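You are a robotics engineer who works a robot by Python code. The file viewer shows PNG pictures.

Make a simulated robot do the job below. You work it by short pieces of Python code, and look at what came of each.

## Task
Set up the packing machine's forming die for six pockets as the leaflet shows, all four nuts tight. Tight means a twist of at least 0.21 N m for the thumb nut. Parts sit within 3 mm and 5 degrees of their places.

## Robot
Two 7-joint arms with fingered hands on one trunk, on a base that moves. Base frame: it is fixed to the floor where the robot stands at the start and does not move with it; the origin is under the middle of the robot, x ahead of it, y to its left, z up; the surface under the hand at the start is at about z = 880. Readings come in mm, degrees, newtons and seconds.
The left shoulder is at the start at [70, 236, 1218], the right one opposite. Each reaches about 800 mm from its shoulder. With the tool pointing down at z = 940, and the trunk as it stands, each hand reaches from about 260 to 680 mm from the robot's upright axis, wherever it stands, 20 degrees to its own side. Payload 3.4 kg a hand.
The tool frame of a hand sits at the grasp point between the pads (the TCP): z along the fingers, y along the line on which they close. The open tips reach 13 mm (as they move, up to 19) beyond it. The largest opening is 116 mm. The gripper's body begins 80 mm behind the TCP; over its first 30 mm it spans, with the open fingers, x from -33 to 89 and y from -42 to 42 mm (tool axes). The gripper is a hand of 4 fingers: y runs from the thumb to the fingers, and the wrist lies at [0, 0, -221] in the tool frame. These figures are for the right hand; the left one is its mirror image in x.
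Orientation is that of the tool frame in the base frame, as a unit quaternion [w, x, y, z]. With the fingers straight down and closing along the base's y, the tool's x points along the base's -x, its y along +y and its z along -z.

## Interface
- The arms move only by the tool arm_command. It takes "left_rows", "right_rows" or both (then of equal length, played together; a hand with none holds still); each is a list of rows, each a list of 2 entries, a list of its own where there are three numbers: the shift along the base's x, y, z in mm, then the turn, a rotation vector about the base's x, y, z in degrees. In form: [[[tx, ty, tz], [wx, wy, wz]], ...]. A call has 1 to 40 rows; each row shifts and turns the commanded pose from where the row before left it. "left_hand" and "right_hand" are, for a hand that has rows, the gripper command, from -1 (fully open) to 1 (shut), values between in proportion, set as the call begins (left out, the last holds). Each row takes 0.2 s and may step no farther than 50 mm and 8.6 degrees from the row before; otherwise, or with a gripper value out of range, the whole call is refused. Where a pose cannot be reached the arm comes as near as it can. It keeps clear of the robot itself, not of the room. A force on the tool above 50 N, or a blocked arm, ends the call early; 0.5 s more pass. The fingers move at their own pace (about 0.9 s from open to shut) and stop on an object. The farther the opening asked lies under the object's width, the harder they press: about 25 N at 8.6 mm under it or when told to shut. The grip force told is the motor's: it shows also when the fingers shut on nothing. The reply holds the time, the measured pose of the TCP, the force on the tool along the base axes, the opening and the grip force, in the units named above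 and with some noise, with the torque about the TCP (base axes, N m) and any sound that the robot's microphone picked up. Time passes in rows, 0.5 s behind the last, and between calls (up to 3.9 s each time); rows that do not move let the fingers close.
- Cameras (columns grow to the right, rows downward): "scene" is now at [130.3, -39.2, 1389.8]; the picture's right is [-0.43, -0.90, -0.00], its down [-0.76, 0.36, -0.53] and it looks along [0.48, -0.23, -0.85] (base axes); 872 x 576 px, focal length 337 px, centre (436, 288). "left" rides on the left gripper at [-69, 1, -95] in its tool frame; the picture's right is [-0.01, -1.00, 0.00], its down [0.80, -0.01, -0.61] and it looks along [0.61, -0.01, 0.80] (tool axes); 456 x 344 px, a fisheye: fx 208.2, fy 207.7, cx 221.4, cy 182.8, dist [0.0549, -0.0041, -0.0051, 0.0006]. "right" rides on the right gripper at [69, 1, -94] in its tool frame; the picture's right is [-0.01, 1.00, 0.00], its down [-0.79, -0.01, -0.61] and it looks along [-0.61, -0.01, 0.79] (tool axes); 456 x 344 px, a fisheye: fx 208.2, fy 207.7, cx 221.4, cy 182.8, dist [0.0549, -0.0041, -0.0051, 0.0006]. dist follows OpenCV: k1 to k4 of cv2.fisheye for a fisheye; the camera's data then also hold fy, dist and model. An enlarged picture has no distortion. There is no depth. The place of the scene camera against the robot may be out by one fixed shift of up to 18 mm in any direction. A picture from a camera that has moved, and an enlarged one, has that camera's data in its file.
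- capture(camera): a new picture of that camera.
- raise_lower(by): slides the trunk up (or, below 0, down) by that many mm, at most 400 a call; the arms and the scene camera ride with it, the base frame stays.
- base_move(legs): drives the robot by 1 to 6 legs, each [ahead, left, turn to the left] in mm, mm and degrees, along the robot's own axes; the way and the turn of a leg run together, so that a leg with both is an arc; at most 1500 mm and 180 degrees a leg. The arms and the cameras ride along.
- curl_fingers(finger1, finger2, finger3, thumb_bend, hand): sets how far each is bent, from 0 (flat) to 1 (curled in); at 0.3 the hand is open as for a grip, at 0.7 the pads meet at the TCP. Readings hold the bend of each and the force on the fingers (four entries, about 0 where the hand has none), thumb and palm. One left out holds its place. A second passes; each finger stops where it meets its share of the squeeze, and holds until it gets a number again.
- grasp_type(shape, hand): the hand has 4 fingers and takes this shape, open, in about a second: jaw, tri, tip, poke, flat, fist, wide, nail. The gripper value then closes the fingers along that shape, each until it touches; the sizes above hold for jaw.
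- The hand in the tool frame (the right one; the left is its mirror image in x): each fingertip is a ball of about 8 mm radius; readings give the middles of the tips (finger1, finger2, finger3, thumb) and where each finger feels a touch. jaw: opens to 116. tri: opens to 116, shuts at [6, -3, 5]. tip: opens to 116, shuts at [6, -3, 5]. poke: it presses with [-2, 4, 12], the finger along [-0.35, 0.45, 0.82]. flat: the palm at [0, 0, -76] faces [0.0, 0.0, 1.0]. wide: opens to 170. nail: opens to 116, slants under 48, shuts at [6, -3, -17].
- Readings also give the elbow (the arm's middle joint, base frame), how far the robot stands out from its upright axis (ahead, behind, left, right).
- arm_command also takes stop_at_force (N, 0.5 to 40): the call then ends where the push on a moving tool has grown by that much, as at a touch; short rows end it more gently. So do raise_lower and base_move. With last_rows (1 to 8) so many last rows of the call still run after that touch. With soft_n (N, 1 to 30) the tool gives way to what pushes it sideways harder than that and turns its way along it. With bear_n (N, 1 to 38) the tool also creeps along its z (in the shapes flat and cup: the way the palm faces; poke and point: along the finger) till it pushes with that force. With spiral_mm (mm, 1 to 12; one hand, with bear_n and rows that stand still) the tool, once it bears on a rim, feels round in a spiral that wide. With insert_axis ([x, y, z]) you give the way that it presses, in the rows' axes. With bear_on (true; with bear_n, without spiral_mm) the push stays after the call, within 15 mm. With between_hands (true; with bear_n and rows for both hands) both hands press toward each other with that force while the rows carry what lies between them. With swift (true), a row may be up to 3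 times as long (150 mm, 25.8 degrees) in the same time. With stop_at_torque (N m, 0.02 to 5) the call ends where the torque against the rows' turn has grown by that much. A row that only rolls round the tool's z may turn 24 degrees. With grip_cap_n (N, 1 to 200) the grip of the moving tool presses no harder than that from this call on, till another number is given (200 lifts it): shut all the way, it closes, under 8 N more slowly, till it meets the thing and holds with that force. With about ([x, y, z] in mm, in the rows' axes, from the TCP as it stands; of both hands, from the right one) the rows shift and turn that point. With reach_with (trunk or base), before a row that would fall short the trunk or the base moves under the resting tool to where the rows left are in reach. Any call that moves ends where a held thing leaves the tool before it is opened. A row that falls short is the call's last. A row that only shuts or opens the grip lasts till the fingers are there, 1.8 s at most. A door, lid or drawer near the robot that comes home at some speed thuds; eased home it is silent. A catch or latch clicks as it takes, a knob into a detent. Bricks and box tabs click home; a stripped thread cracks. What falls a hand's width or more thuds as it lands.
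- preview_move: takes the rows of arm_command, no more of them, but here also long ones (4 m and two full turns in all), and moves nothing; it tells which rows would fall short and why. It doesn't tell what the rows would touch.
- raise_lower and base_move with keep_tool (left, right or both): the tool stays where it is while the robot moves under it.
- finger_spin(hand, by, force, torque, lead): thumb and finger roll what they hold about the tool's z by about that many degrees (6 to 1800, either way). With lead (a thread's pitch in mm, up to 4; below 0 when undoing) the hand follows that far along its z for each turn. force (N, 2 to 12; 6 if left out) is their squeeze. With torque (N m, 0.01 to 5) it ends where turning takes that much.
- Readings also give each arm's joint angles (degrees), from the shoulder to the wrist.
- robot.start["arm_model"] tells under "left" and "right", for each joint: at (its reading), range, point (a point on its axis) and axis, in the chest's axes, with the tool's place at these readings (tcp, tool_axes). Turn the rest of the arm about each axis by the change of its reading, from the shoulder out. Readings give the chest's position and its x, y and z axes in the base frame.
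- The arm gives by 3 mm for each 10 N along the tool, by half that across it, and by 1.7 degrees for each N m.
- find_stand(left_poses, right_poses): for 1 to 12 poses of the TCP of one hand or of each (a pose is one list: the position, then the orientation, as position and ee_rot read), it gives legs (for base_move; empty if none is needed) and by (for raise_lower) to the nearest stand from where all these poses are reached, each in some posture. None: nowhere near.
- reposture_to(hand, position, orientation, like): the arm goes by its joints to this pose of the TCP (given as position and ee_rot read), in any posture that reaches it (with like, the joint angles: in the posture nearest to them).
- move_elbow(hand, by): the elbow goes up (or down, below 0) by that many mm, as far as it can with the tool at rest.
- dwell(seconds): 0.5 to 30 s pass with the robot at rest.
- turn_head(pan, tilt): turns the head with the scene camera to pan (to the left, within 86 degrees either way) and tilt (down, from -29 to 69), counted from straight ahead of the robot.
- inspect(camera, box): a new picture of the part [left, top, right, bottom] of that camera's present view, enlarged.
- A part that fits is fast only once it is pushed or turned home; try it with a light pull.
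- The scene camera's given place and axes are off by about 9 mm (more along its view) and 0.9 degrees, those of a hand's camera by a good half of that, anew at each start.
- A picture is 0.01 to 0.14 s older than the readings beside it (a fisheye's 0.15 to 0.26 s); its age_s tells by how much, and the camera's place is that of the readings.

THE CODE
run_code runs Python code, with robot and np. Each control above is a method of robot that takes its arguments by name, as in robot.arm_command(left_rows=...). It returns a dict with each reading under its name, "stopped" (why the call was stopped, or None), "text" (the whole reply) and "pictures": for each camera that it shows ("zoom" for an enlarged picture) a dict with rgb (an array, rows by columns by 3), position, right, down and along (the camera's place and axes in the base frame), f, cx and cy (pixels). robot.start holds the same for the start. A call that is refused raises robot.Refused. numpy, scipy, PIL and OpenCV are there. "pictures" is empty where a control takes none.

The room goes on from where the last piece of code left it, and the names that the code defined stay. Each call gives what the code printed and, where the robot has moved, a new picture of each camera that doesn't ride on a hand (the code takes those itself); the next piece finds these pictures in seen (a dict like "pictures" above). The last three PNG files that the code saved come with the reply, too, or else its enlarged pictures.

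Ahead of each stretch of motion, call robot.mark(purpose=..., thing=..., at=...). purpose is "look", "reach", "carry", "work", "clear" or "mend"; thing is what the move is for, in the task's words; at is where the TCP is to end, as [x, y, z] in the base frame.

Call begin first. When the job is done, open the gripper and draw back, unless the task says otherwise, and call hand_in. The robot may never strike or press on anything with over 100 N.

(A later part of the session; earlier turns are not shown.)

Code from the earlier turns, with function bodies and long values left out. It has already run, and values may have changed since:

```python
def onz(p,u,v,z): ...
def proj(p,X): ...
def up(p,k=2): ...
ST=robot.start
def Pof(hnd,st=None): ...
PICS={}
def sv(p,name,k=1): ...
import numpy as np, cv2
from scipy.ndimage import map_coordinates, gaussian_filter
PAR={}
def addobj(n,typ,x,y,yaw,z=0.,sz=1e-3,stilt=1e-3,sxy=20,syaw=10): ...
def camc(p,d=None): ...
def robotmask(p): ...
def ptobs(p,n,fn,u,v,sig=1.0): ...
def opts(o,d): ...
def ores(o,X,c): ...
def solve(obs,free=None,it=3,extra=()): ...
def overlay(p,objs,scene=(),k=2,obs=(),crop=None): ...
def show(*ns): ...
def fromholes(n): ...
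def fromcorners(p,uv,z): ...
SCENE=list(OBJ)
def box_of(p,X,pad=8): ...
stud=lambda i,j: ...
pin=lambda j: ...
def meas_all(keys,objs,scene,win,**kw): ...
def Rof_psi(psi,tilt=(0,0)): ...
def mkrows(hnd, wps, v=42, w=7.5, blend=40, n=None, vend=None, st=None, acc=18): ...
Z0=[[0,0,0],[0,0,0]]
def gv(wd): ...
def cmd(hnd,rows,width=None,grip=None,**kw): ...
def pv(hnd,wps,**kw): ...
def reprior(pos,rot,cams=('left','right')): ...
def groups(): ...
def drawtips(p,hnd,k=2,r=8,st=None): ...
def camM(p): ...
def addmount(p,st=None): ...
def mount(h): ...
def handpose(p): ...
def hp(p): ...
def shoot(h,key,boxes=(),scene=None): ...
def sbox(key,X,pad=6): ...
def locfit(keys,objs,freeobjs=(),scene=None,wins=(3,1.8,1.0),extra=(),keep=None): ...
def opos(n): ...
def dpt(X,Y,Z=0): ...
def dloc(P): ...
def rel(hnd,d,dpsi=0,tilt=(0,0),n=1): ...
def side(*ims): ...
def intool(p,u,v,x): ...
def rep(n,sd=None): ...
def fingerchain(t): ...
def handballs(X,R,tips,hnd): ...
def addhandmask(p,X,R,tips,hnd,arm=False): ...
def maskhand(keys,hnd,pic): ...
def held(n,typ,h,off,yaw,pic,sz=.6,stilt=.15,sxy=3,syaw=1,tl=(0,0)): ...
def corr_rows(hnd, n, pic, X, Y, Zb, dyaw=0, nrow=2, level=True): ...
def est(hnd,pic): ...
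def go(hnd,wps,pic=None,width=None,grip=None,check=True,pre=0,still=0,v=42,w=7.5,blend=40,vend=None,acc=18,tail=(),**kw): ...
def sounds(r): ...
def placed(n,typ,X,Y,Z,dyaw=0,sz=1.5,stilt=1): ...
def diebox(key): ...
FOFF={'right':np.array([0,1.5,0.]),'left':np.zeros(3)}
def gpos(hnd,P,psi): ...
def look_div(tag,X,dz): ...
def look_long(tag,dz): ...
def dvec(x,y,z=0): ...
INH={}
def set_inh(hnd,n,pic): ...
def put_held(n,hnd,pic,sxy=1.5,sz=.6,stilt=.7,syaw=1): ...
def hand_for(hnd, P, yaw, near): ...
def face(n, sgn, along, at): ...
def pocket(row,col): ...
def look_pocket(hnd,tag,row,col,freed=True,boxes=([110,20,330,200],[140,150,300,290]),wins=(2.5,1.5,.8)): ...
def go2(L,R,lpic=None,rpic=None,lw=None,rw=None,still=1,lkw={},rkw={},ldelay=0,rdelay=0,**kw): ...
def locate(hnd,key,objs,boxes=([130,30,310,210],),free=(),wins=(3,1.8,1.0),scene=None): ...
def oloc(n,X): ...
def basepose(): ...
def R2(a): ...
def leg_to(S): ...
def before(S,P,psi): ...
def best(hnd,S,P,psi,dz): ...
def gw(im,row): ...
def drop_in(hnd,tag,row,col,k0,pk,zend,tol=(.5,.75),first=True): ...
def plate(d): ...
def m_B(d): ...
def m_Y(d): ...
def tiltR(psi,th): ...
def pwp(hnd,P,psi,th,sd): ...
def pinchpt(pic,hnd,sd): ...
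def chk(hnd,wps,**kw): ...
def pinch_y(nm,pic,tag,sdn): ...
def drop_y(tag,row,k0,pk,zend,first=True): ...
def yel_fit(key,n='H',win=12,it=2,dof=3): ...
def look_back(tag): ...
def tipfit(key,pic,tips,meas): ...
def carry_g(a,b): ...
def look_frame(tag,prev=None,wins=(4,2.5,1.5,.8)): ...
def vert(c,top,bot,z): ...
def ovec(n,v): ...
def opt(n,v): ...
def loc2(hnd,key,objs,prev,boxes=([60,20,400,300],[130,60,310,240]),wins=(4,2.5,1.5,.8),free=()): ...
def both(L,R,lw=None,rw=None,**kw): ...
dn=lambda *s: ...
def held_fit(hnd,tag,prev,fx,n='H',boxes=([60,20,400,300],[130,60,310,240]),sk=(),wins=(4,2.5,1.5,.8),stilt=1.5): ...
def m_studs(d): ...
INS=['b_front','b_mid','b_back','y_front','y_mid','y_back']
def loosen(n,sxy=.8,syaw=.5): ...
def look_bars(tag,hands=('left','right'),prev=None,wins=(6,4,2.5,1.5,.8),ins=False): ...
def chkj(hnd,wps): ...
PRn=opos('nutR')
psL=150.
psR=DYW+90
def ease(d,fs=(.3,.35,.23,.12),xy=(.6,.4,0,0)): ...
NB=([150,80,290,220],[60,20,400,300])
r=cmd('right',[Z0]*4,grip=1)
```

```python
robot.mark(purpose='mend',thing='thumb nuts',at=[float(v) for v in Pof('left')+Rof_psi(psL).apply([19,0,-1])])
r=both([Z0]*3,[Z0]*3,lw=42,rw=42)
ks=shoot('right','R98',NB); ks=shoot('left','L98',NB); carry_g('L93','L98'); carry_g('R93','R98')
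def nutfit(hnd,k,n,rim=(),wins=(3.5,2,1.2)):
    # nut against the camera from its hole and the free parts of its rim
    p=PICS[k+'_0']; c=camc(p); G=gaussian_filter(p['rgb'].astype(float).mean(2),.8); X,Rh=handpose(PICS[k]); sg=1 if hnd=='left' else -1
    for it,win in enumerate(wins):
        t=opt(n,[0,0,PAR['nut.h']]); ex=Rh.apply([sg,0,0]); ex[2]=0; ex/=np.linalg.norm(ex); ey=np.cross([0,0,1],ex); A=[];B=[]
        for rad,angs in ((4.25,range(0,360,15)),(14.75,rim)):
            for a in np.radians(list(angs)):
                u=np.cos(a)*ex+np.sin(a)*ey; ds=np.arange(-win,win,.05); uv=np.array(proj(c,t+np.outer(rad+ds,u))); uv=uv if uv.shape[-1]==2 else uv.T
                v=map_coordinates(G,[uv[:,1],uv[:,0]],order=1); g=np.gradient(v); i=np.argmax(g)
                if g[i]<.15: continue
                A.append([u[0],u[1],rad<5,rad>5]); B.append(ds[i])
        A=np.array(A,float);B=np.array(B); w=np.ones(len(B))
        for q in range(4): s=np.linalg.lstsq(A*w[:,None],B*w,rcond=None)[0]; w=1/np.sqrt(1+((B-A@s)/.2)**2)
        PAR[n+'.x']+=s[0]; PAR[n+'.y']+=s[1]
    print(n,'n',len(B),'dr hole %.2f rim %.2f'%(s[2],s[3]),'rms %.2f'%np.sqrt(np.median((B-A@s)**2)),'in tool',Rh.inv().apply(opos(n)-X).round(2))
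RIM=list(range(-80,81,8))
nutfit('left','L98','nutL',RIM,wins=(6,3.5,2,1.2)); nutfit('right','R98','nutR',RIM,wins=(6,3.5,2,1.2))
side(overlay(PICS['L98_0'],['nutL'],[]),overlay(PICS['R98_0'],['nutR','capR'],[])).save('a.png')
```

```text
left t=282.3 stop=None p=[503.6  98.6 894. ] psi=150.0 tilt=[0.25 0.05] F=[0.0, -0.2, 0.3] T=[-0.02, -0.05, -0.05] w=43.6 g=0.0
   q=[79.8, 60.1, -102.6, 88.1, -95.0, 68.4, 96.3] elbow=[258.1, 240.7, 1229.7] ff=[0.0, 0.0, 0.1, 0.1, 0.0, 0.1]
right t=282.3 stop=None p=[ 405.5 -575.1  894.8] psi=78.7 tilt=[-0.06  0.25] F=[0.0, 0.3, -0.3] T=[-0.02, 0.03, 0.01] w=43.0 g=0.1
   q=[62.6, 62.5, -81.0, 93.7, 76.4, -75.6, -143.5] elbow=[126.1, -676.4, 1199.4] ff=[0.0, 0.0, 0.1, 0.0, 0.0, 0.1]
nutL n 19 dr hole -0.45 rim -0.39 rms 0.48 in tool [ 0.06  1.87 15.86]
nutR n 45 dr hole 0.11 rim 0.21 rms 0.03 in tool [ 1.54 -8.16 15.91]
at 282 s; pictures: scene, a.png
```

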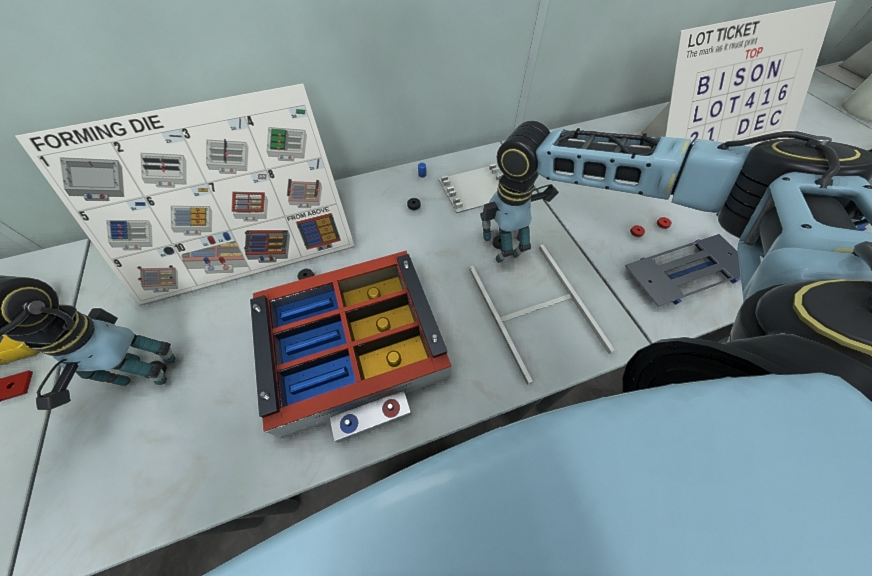

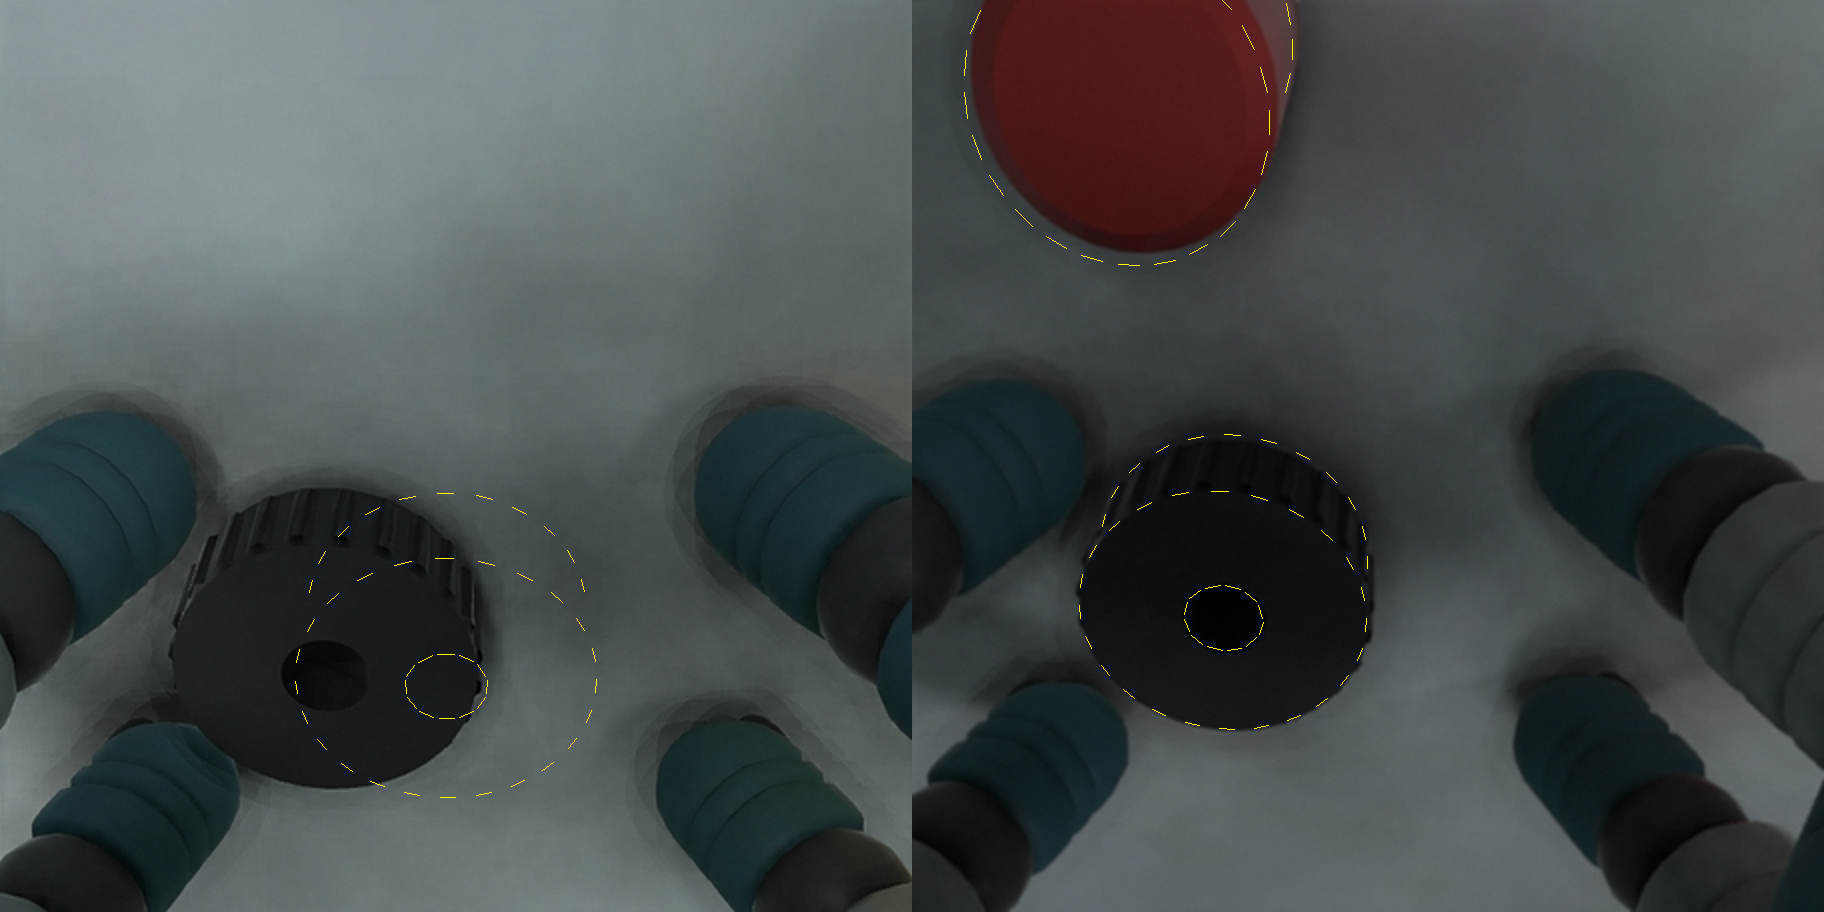

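```python
def setnut(n,key,u,v):
    P=np.array(onz(camc(PICS[key]),u,v,PAR['table']+PAR['nut.h'])); PAR[n+'.x'],PAR[n+'.y']=P[0],P[1]
setnut('nutL','L98_0',323/2,676/2); nutfit('left','L98','nutL',range(-80,20,8),wins=(2,1.2))
SD={'left':-1,'right':1}   # the pair on the camera's side
def pin_off(hnd,k,n):
    X,Rh=handpose(PICS[k]); return Rh.inv().apply(opos(n)-X)-[SD[hnd]*19,FOFF[hnd][1],0]
def shift_rows(hnd,k,n,zt):
    e=pin_off(hnd,k,n); X,Rh=handpose(PICS[k]); print(hnd,e); e[2]-=zt
    return [[Rh.apply([e[0]*a,e[1]*b,e[2]*c]).tolist(),[0,0,0]] for a,b,c in ((0,.45,.6),(.15,.45,.4),(.35,.1,0),(.35,0,0),(.15,0,0))]
robot.mark(purpose='reach',thing='thumb nuts',at=[float(v) for v in opos('nutL')+[0,0,17]+Rof_psi(psL).apply([19,0,0])])
r=both(shift_rows('left','L98','nutL',17.0)+[Z0]*2,shift_rows('right','R98','nutR',16.6)+[Z0]*2,stop_at_force=6)
NB=([150,60,290,200],[60,20,400,300])
ks=shoot('right','R99',NB); ks=shoot('left','L99',NB); carry_g('L98','L99'); carry_g('R98','R99')
nutfit('left','L99','nutL',RIM,wins=(3.5,2,1.2)); nutfit('right','R99','nutR',RIM,wins=(3.5,2,1.2)); print(pin_off('left','L99','nutL'),pin_off('right','R99','nutR'))
side(overlay(PICS['L99_0'],['nutL'],[]),overlay(PICS['R99_0'],['nutR','capR'],[])).save('a.png')
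```

```text
nutL n 36 dr hole 0.09 rim 0.14 rms 0.04 in tool [-1.38 13.86 15.83]
left [17.62 12.96 15.83]
right [-17.46  -9.96  15.91]
left t=284.1 stop=None p=[512.4  77.2 895.1] psi=150.0 tilt=[0.25 0.05] F=[0.1, 0.2, -0.1] T=[-0.01, 0.0, 0.01] w=42.7 g=0.0
   q=[79.7, 56.5, -102.0, 86.3, -95.0, 69.1, 98.1] elbow=[270.1, 230.2, 1227.9] ff=[0.1, 0.0, 0.0, 0.1, 0.1, 0.0]
right t=284.1 stop=None p=[ 417.6 -562.   895.6] psi=78.7 tilt=[-0.06  0.25] F=[-1.1, -0.1, 0.6] T=[-0.01, 0.02, 0.02] w=42.6 g=0.0
   q=[63.1, 59.1, -80.7, 91.8, 75.8, -76.6, -142.2] elbow=[138.6, -668.3, 1196.2] ff=[0.1, 0.0, 0.1, 0.0, 0.0, 0.0]
nutL n 45 dr hole 0.10 rim 0.25 rms 0.04 in tool [-17.99   0.13  16.87]
nutR n 45 dr hole 0.14 rim 0.44 rms 0.04 in tool [16.67  1.15 17.8 ]
[ 1.01 -0.77 16.87] [-2.33 -0.65 17.8 ]
at 284 s; pictures: scene, a.png
```

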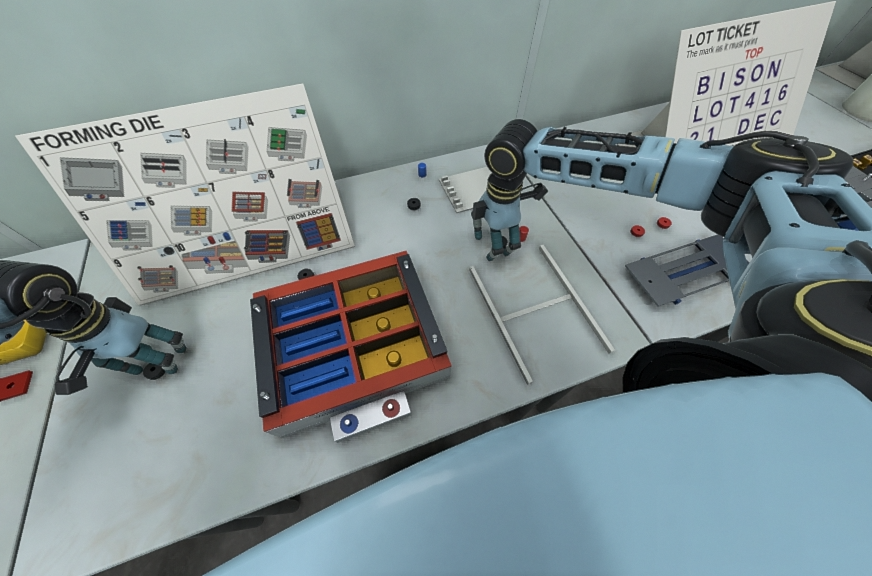

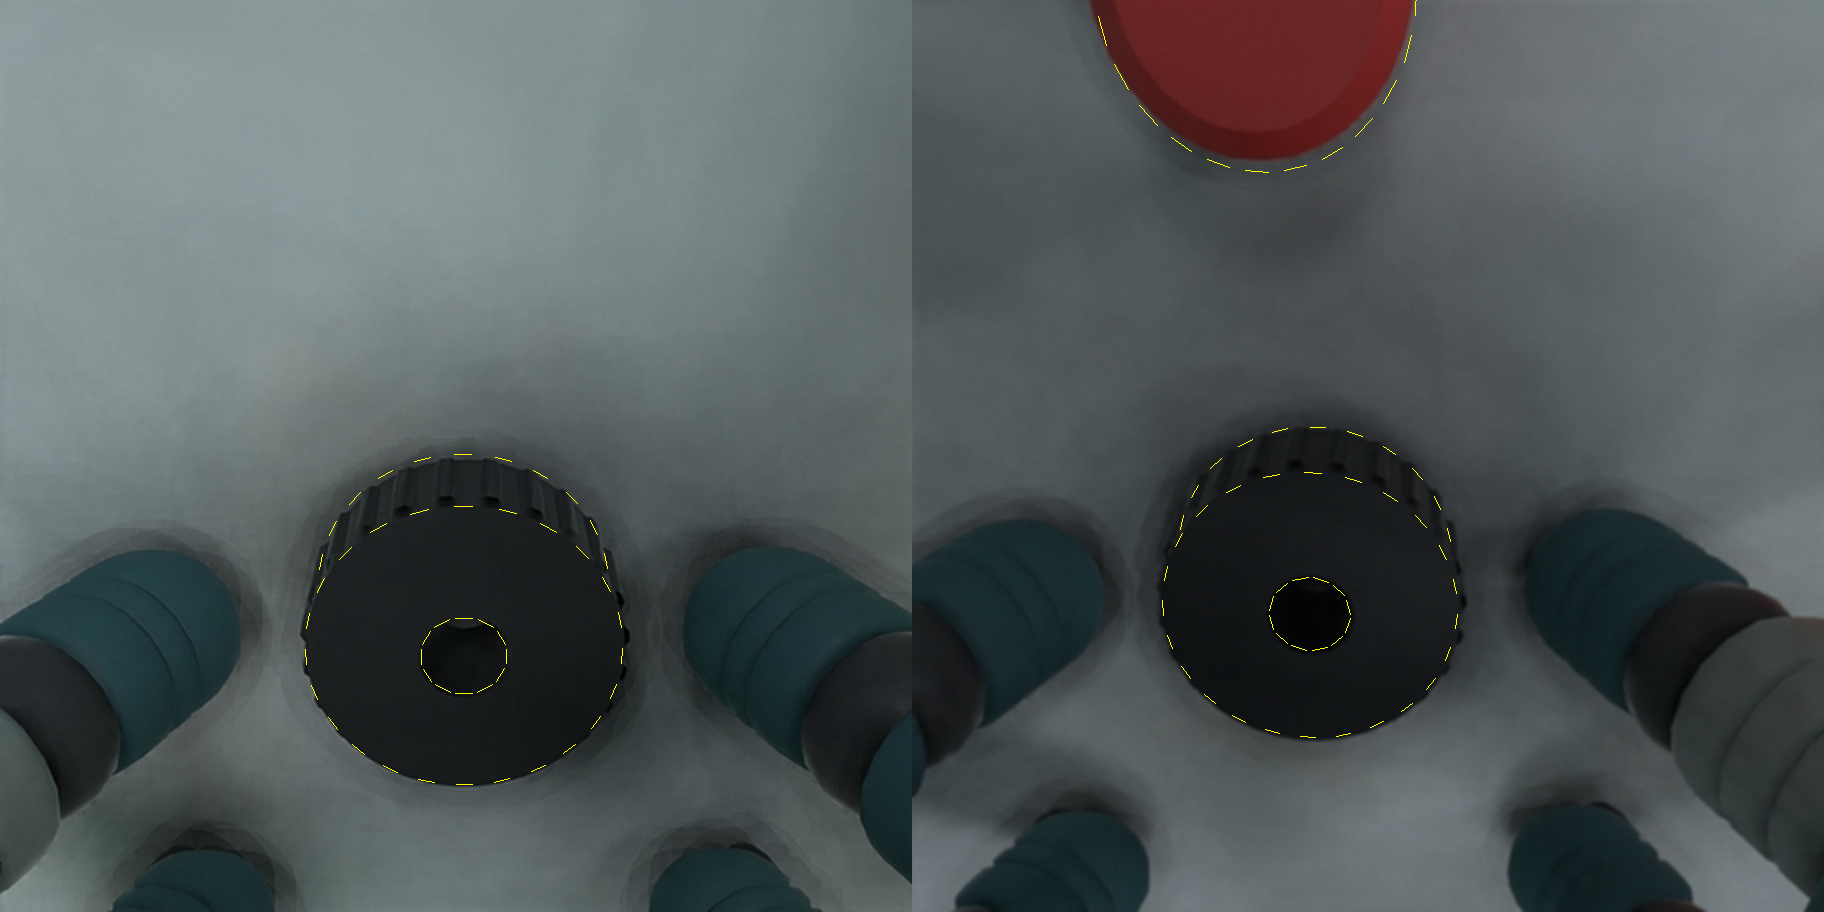

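```python
r=both([Z0]*5,rel('right',Rof_psi(psR).apply([-1,0,0]))+[Z0]*4,lw=12,rw=12,grip_cap_n=18)
for h in ('left','right'): print(r[h+'_fingertips'],r[h+'_finger forces'],r.get(h+'_touch'))
ks=shoot('right','R100',NB); ks=shoot('left','L100',NB); carry_g('L99','L100'); carry_g('R99','R100')
RIM=list(range(-56,57,8))
def nutfit2(hnd,k,n,rim=RIM,wins=(3.5,2,1.2)): nutfit(hnd,k,n,rim,wins)
nutfit2('left','L100','nutL'); nutfit2('right','R100','nutR')
side(overlay(PICS['L100_0'],['nutL'],[]),overlay(PICS['R100_0'],['nutR','capR'],[])).save('a.png')
```

```text
left t=285.4 stop=None p=[512.6  77.2 895.1] psi=150.0 tilt=[0.25 0.05] F=[0.7, 0.4, 0.4] T=[0.03, 0.02, -0.04] w=21.9 g=18.2
   q=[79.6, 56.5, -102.0, 86.3, -95.0, 69.0, 98.1] elbow=[270.1, 230.2, 1227.9] ff=[16.9, 0.0, 0.0, 0.0, 16.9, 0.1]
right t=285.4 stop=None p=[ 418.  -561.3  895.1] psi=78.7 tilt=[-0.06  0.25] F=[0.4, -0.5, 0.7] T=[0.03, -0.01, -0.03] w=21.2 g=8.3
   q=[63.1, 58.8, -80.7, 91.6, 75.7, -76.6, -142.2] elbow=[141.9, -666.2, 1196.6] ff=[7.9, 0.0, 0.0, 0.0, 8.1, 0.0]
[[-18.4, 20.0, 4.3], [18.8, 6.0, -1.7], [19.4, -4.9, -0.9], [-18.0, -18.6, 4.2]] [16.9, 0.0, 0.0, 0.0, 16.9, 0.1] [[-18.2, 15.0, 3.9], None, None, [-20.3, -13.2, 5.0]]
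[[18.8, 21.3, 4.8], [-18.7, 6.6, 1.1], [-19.2, -8.2, 0.5], [17.4, -19.7, 3.6]] [7.9, 0.0, 0.0, 0.0, 8.1, 0.0] [[20.0, 15.3, 5.5], None, None, [19.8, -14.0, 3.8]]
nutL n 39 dr hole -0.06 rim 0.03 rms 0.13 in tool [-18.35   1.36  16.81]
nutR n 39 dr hole 0.06 rim 0.10 rms 0.05 in tool [20.69  1.55 14.67]
at 285 s; pictures: scene, a.png
```

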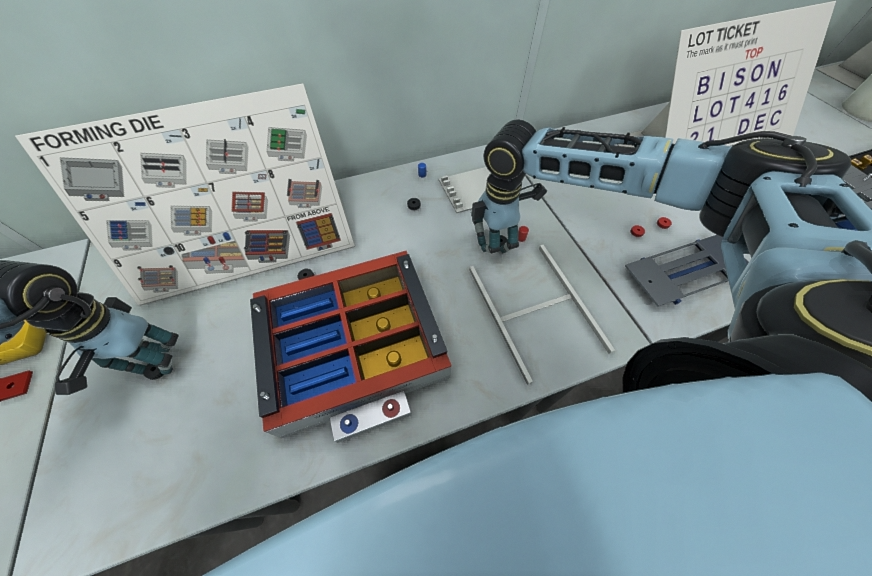

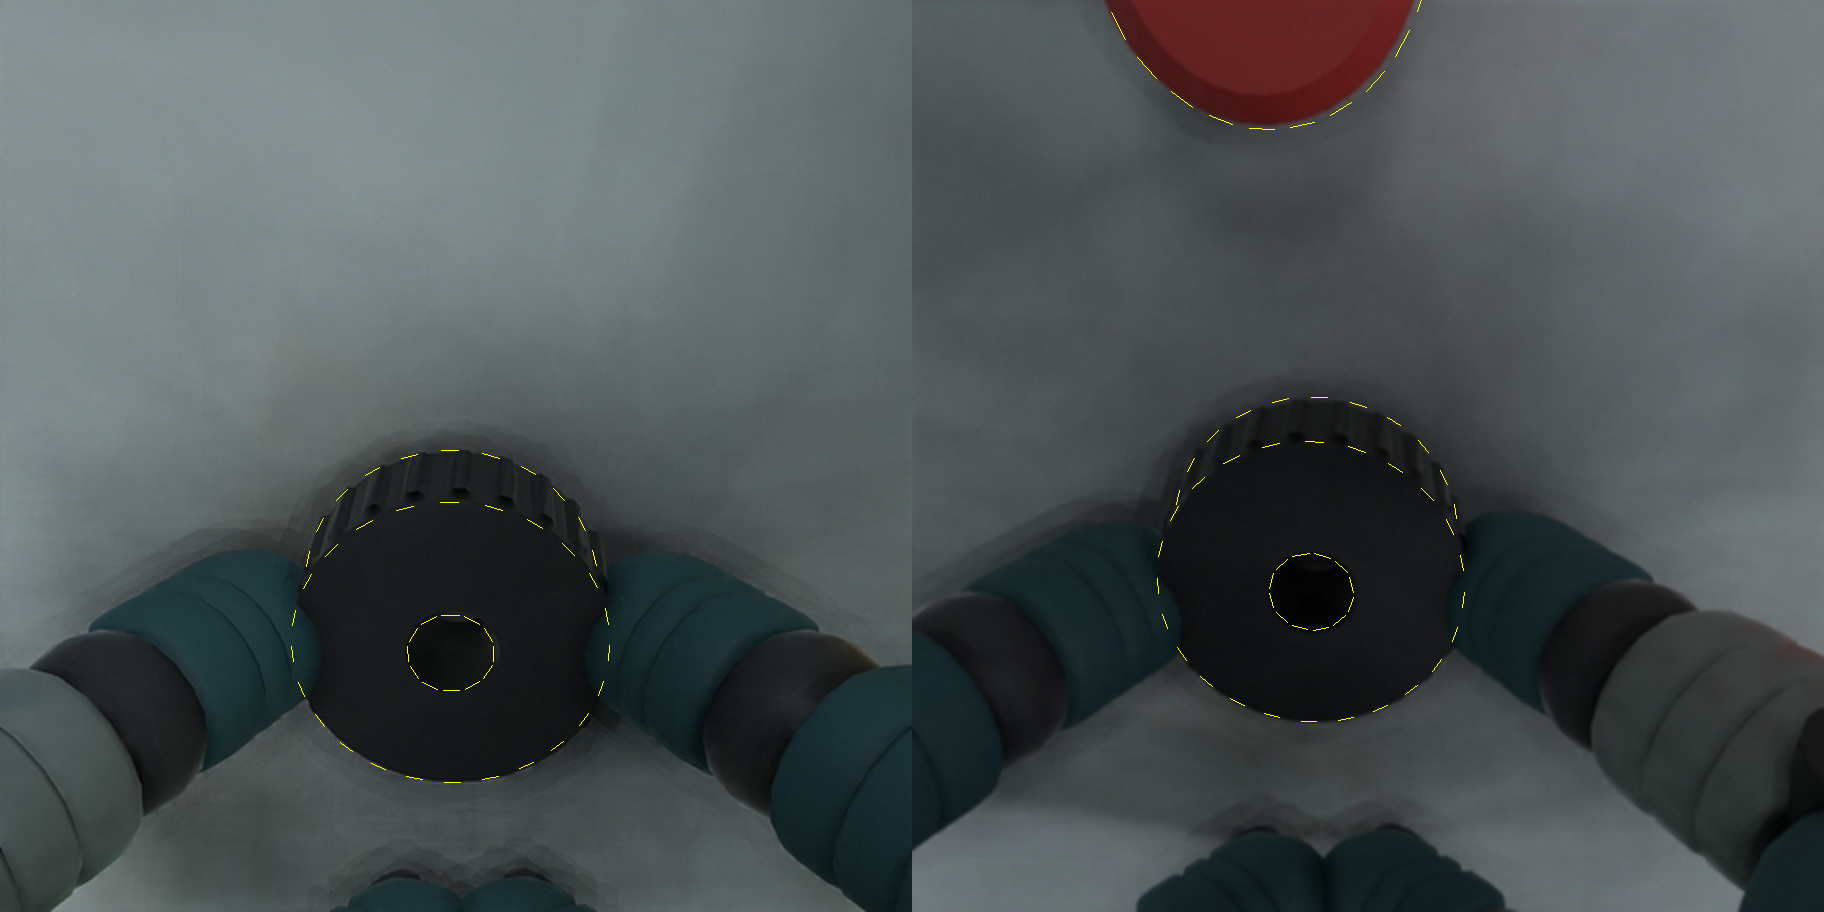

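```python
set_inh('left','nutL','L100'); set_inh('right','nutR','R100')
def level_inh(hnd,off): 
    INH[hnd]=('nut',INH[hnd][1],np.array(off,float))
level_inh('left',[-18.35,1.36,16.8]); level_inh('right',[19.9,1.55,16.1])
def nut_wp(hnd,P,psi): return (*(np.array(P,float)-Rof_psi(psi).apply(INH[hnd][2])),psi,0,0)
SLF=(-75,128); SRF=(-75,-128); SLB=(75,128); SRB=(75,-128)
Lw=[nut_wp('left',opos('nutL')+[0,0,45],psL),nut_wp('left',dpt(-25,215,104),psL),nut_wp('left',dpt(*SLF,104),psL),nut_wp('left',dpt(*SLF,91.5),psL)]
psR2=132
Rw=[nut_wp('right',opos('nutR')+[0,0,60],psR),nut_wp('right',dpt(0,-225,104),108),nut_wp('right',dpt(*SRF,104),psR2),nut_wp('right',dpt(*SRF,91.5),psR2)]
robot.mark(purpose='carry',thing='thumb nuts',at=[float(v) for v in nut_wp('left',dpt(*SLF,85),psL)[:3]])
SCENE.remove('nutL'); SCENE.remove('nutR')
r=go2(Lw,Rw,lpic='L100',rpic='R100',still=2,lkw=dict(blend=15,v=34,acc=9),rkw=dict(blend=15,v=34,acc=9))
for h in ('left','right'): print(r[h+'_fingertips'],r[h+'_finger forces'],r.get(h+'_touch'))
ks=shoot('right','R101',NB); ks=shoot('left','L101',NB)
side(up(PICS['L101'],2),up(PICS['R101'],2)).save('a.png'); side(up(PICS['L101_0'],2),up(PICS['R101_0'],2)).save('b.png')
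sbox('S101_l',[dpt(-75+i*35,128+j*35,90) for i in(-1,1) for j in(-1,1)]); sbox('S101_r',[dpt(-75+i*35,-128+j*35,90) for i in(-1,1) for j in(-1,1)]); side(up(PICS['S101_l'],1),up(PICS['S101_r'],1)).save('c.png')
```

```text
left t=289.2 stop=None p=[341.8 -88.  986.2] psi=150.0 tilt=[-0.11  0.03] F=[1.1, -0.1, -1.0] T=[-0.01, 0.03, 0.0] w=20.6 g=18.1
   q=[88.5, 51.4, -100.6, 129.9, -98.5, 81.5, 146.0] elbow=[286.5, 211.7, 1258.4] ff=[16.5, 0.1, 0.1, 0.0, 16.6, 0.0]
right t=289.2 stop=None p=[ 258.1 -316.5  988.3] psi=131.9 tilt=[ 0.16 -0.2 ] F=[-0.4, -0.3, -0.9] T=[0.0, 0.01, 0.0] w=20.7 g=8.1
   q=[68.9, 42.3, -84.2, 136.6, 72.9, -95.1, -136.1] elbow=[206.5, -619.4, 1188.4] ff=[7.9, 0.0, 0.0, 0.0, 7.8, 0.0]
[[-18.4, 20.0, 4.3], [18.8, 6.0, -1.7], [19.4, -4.9, -0.9], [-19.2, -18.1, 4.1]] [16.5, 0.1, 0.1, 0.0, 16.6, 0.0] [[-18.1, 15.3, 4.2], None, None, [-18.6, -14.1, 4.1]]
[[19.0, 19.4, 5.0], [-18.9, 7.6, 1.1], [-19.2, -8.2, 0.5], [17.2, -19.9, 4.1]] [7.9, 0.0, 0.0, 0.0, 7.8, 0.0] [[20.6, 14.8, 4.9], None, None, [19.8, -14.3, 5.1]]
at 289 s; pictures: scene, a.png, b.png, c.png
```

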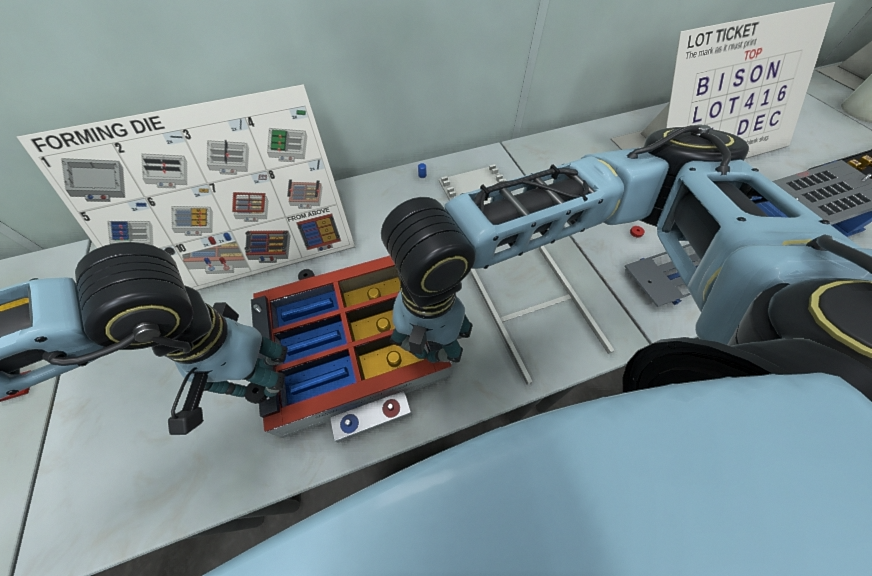

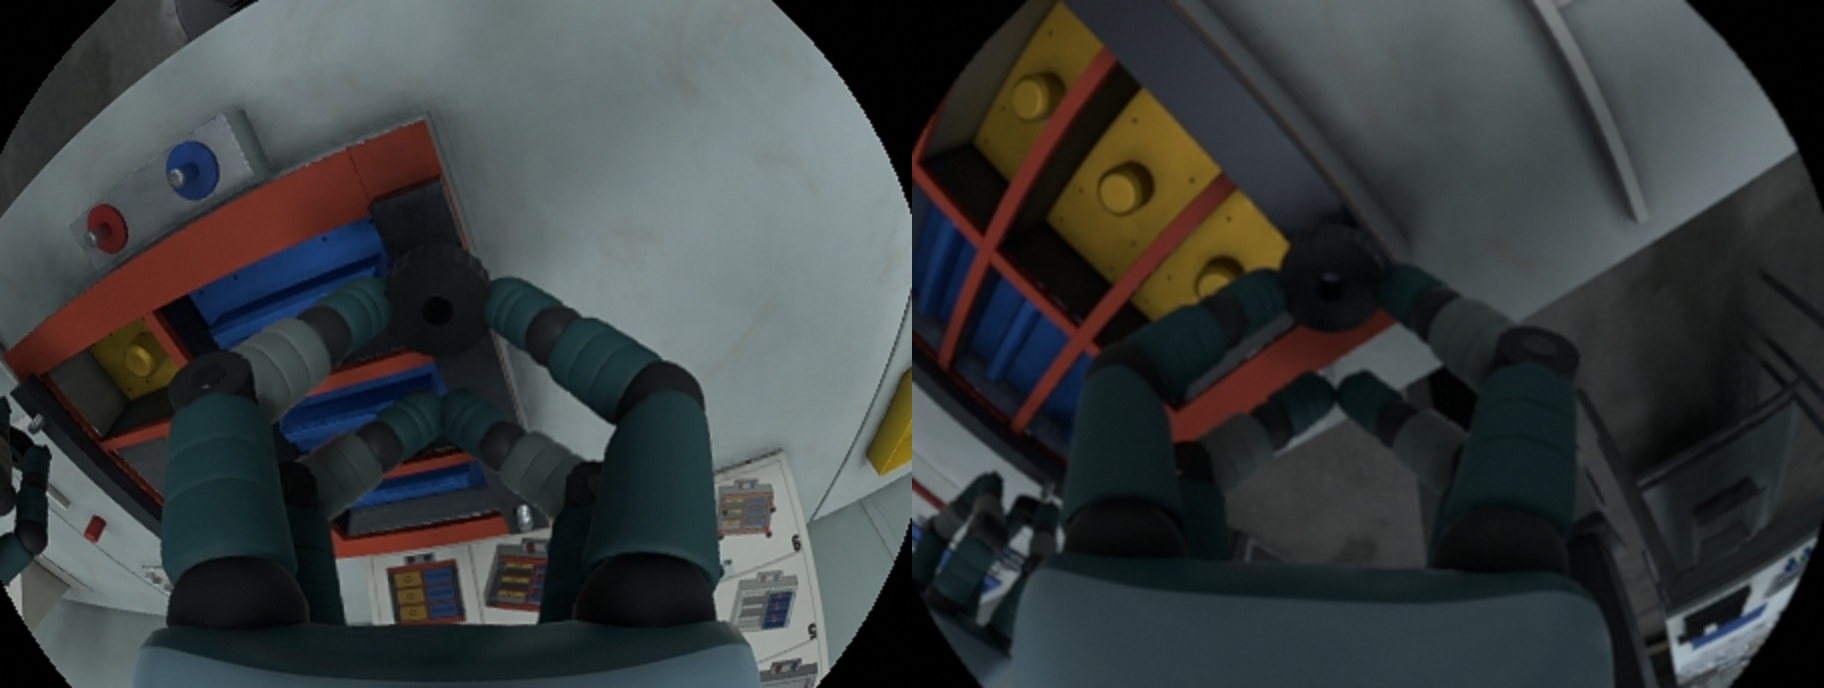

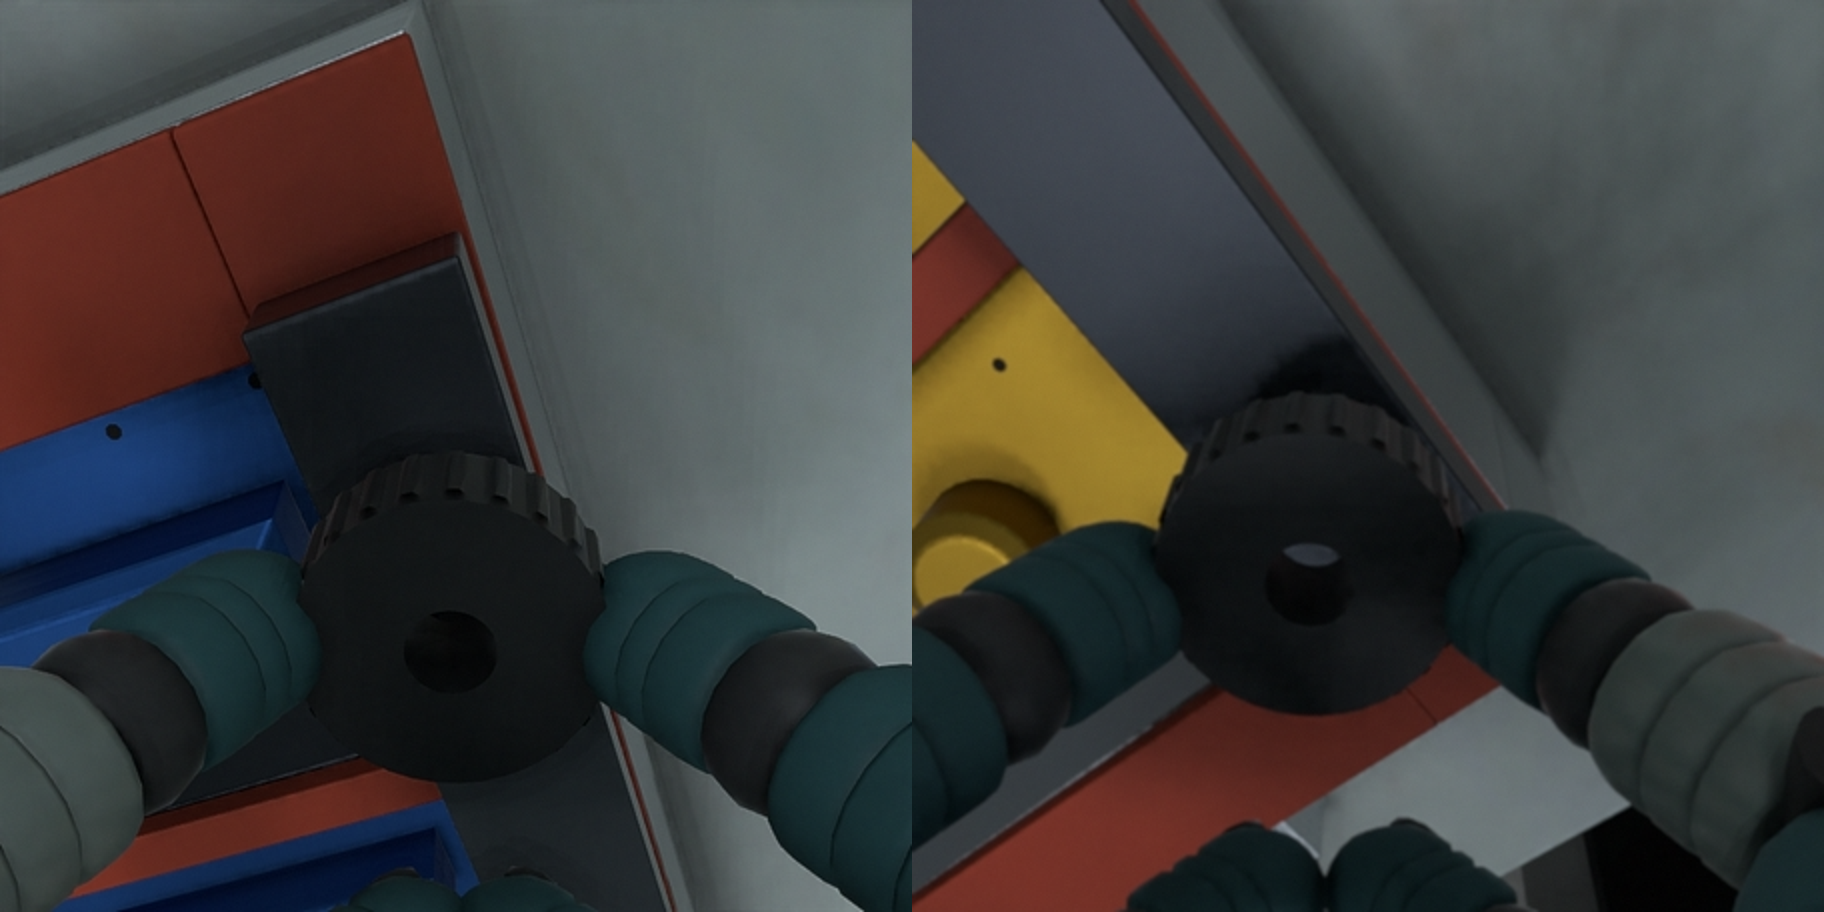

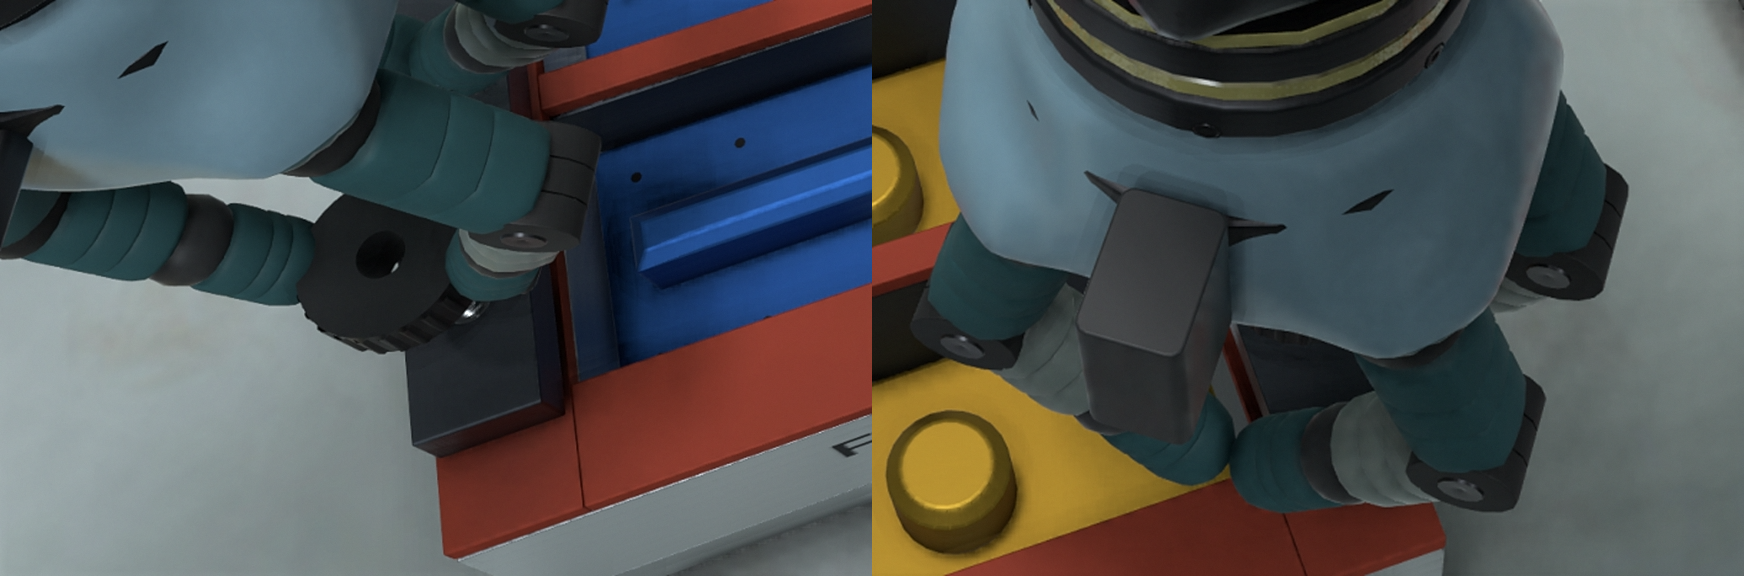

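```python
FXN=['die','F','barL','barR']+INS
def nut_look(hnd,tag,S,prev=None,wins=(6,4,2.5,1.5,.8),refit=True,show=True):
    k=hnd[0].upper()+tag; ks=shoot(hnd,k,[[150,60,290,200],[60,20,400,300],[110,10,340,220]])
    if prev: carry_g(prev,k)
    n='N'+hnd[0]
    def put():
        X,Rh=handpose(PICS[k]); P=X+Rh.apply(INH[hnd][2]); addobj(n,'nut',P[0],P[1],0,z=P[2]-PAR['table'],sz=.5,stilt=.5,sxy=1)
    put(); maskhand(ks,hnd,k)
    O,sd=locfit(ks,FXN,scene=SCENE+[n],wins=wins); put()
    if refit:
        nutfit(hnd,k,n,rim=(),wins=(2,1.2)) if False else holefit(hnd,k,n)
        X,Rh=handpose(PICS[k]); INH[hnd]=('nut',INH[hnd][1],Rh.inv().apply(opos(n)-X))
    e=dloc(opos(n))-[S[0],S[1],1.4]; h=hp(PICS[k]); print(hnd,'nut bottom vs stud',e.round(2),'tilt',h[4:].round(2),'in hand',INH[hnd][2].round(2))
    return k,e,overlay(PICS[k+'_2'],FXN+[n],SCENE+[n],obs=O)
def holefit(hnd,k,n):
    p=PICS[k+'_0']; c=camc(p); G=gaussian_filter(p['rgb'].astype(float).mean(2),.8); X,Rh=handpose(PICS[k]); sg=1 if hnd=='left' else -1
    ex=Rh.apply([sg,0,0]); ex[2]=0; ex/=np.linalg.norm(ex); ey=np.cross([0,0,1],ex)
    for win in (2,1.2,.8):
        t=opt(n,[0,0,PAR['nut.h']]); A=[];B=[]
        for a in np.radians(np.arange(-125,126,10)):
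            u=np.cos(a)*ex+np.sin(a)*ey; ds=np.arange(-win,win,.04); uv=np.array(proj(c,t+np.outer(4.33+ds,u))); uv=uv if uv.shape[-1]==2 else uv.T
            g=np.gradient(map_coordinates(G,[uv[:,1],uv[:,0]],order=1)); i=np.argmax(g)
            if g[i]>.08: A.append([u[0],u[1]]); B.append(ds[i])
        A=np.array(A);B=np.array(B); w=np.ones(len(B))
        for q in range(4): s=np.linalg.lstsq(A*w[:,None],B*w,rcond=None)[0]; w=1/np.sqrt(1+((B-A@s)/.15)**2)
        PAR[n+'.x']+=s[0]; PAR[n+'.y']+=s[1]
    print(' hole n',len(B),'med',np.median(np.abs(B-A@s)).round(2))
kl,el,iml=nut_look('left','102',SLF); kr,er,imr=nut_look('right','102',SRF); side(iml,imr).save('a.png')
sbox('S102_l',[dpt(-75+i*35,128+j*35,90) for i in(-1,1) for j in(-1,1)]); O,sd=locfit(['S102_l'],['F','barL','b_front'],scene=SCENE+['Nl'],wins=(2,1.2))
overlay(PICS['S102_l'],['F','barL','Nl'],SCENE+['Nl'],k=2).save('b.png')
```

```text
hole n 26 med 0.04
left nut bottom vs stud [ 1.19  1.79 88.61] tilt [-0.29  0.09] in hand [-18.49   1.37  16.8 ]
 hole n 26 med 0.04
right nut bottom vs stud [-0.01  0.1  90.49] tilt [ 0.2  -0.21] in hand [20.81  1.24 16.1 ]
at 289 s; pictures: a.png, b.png
```

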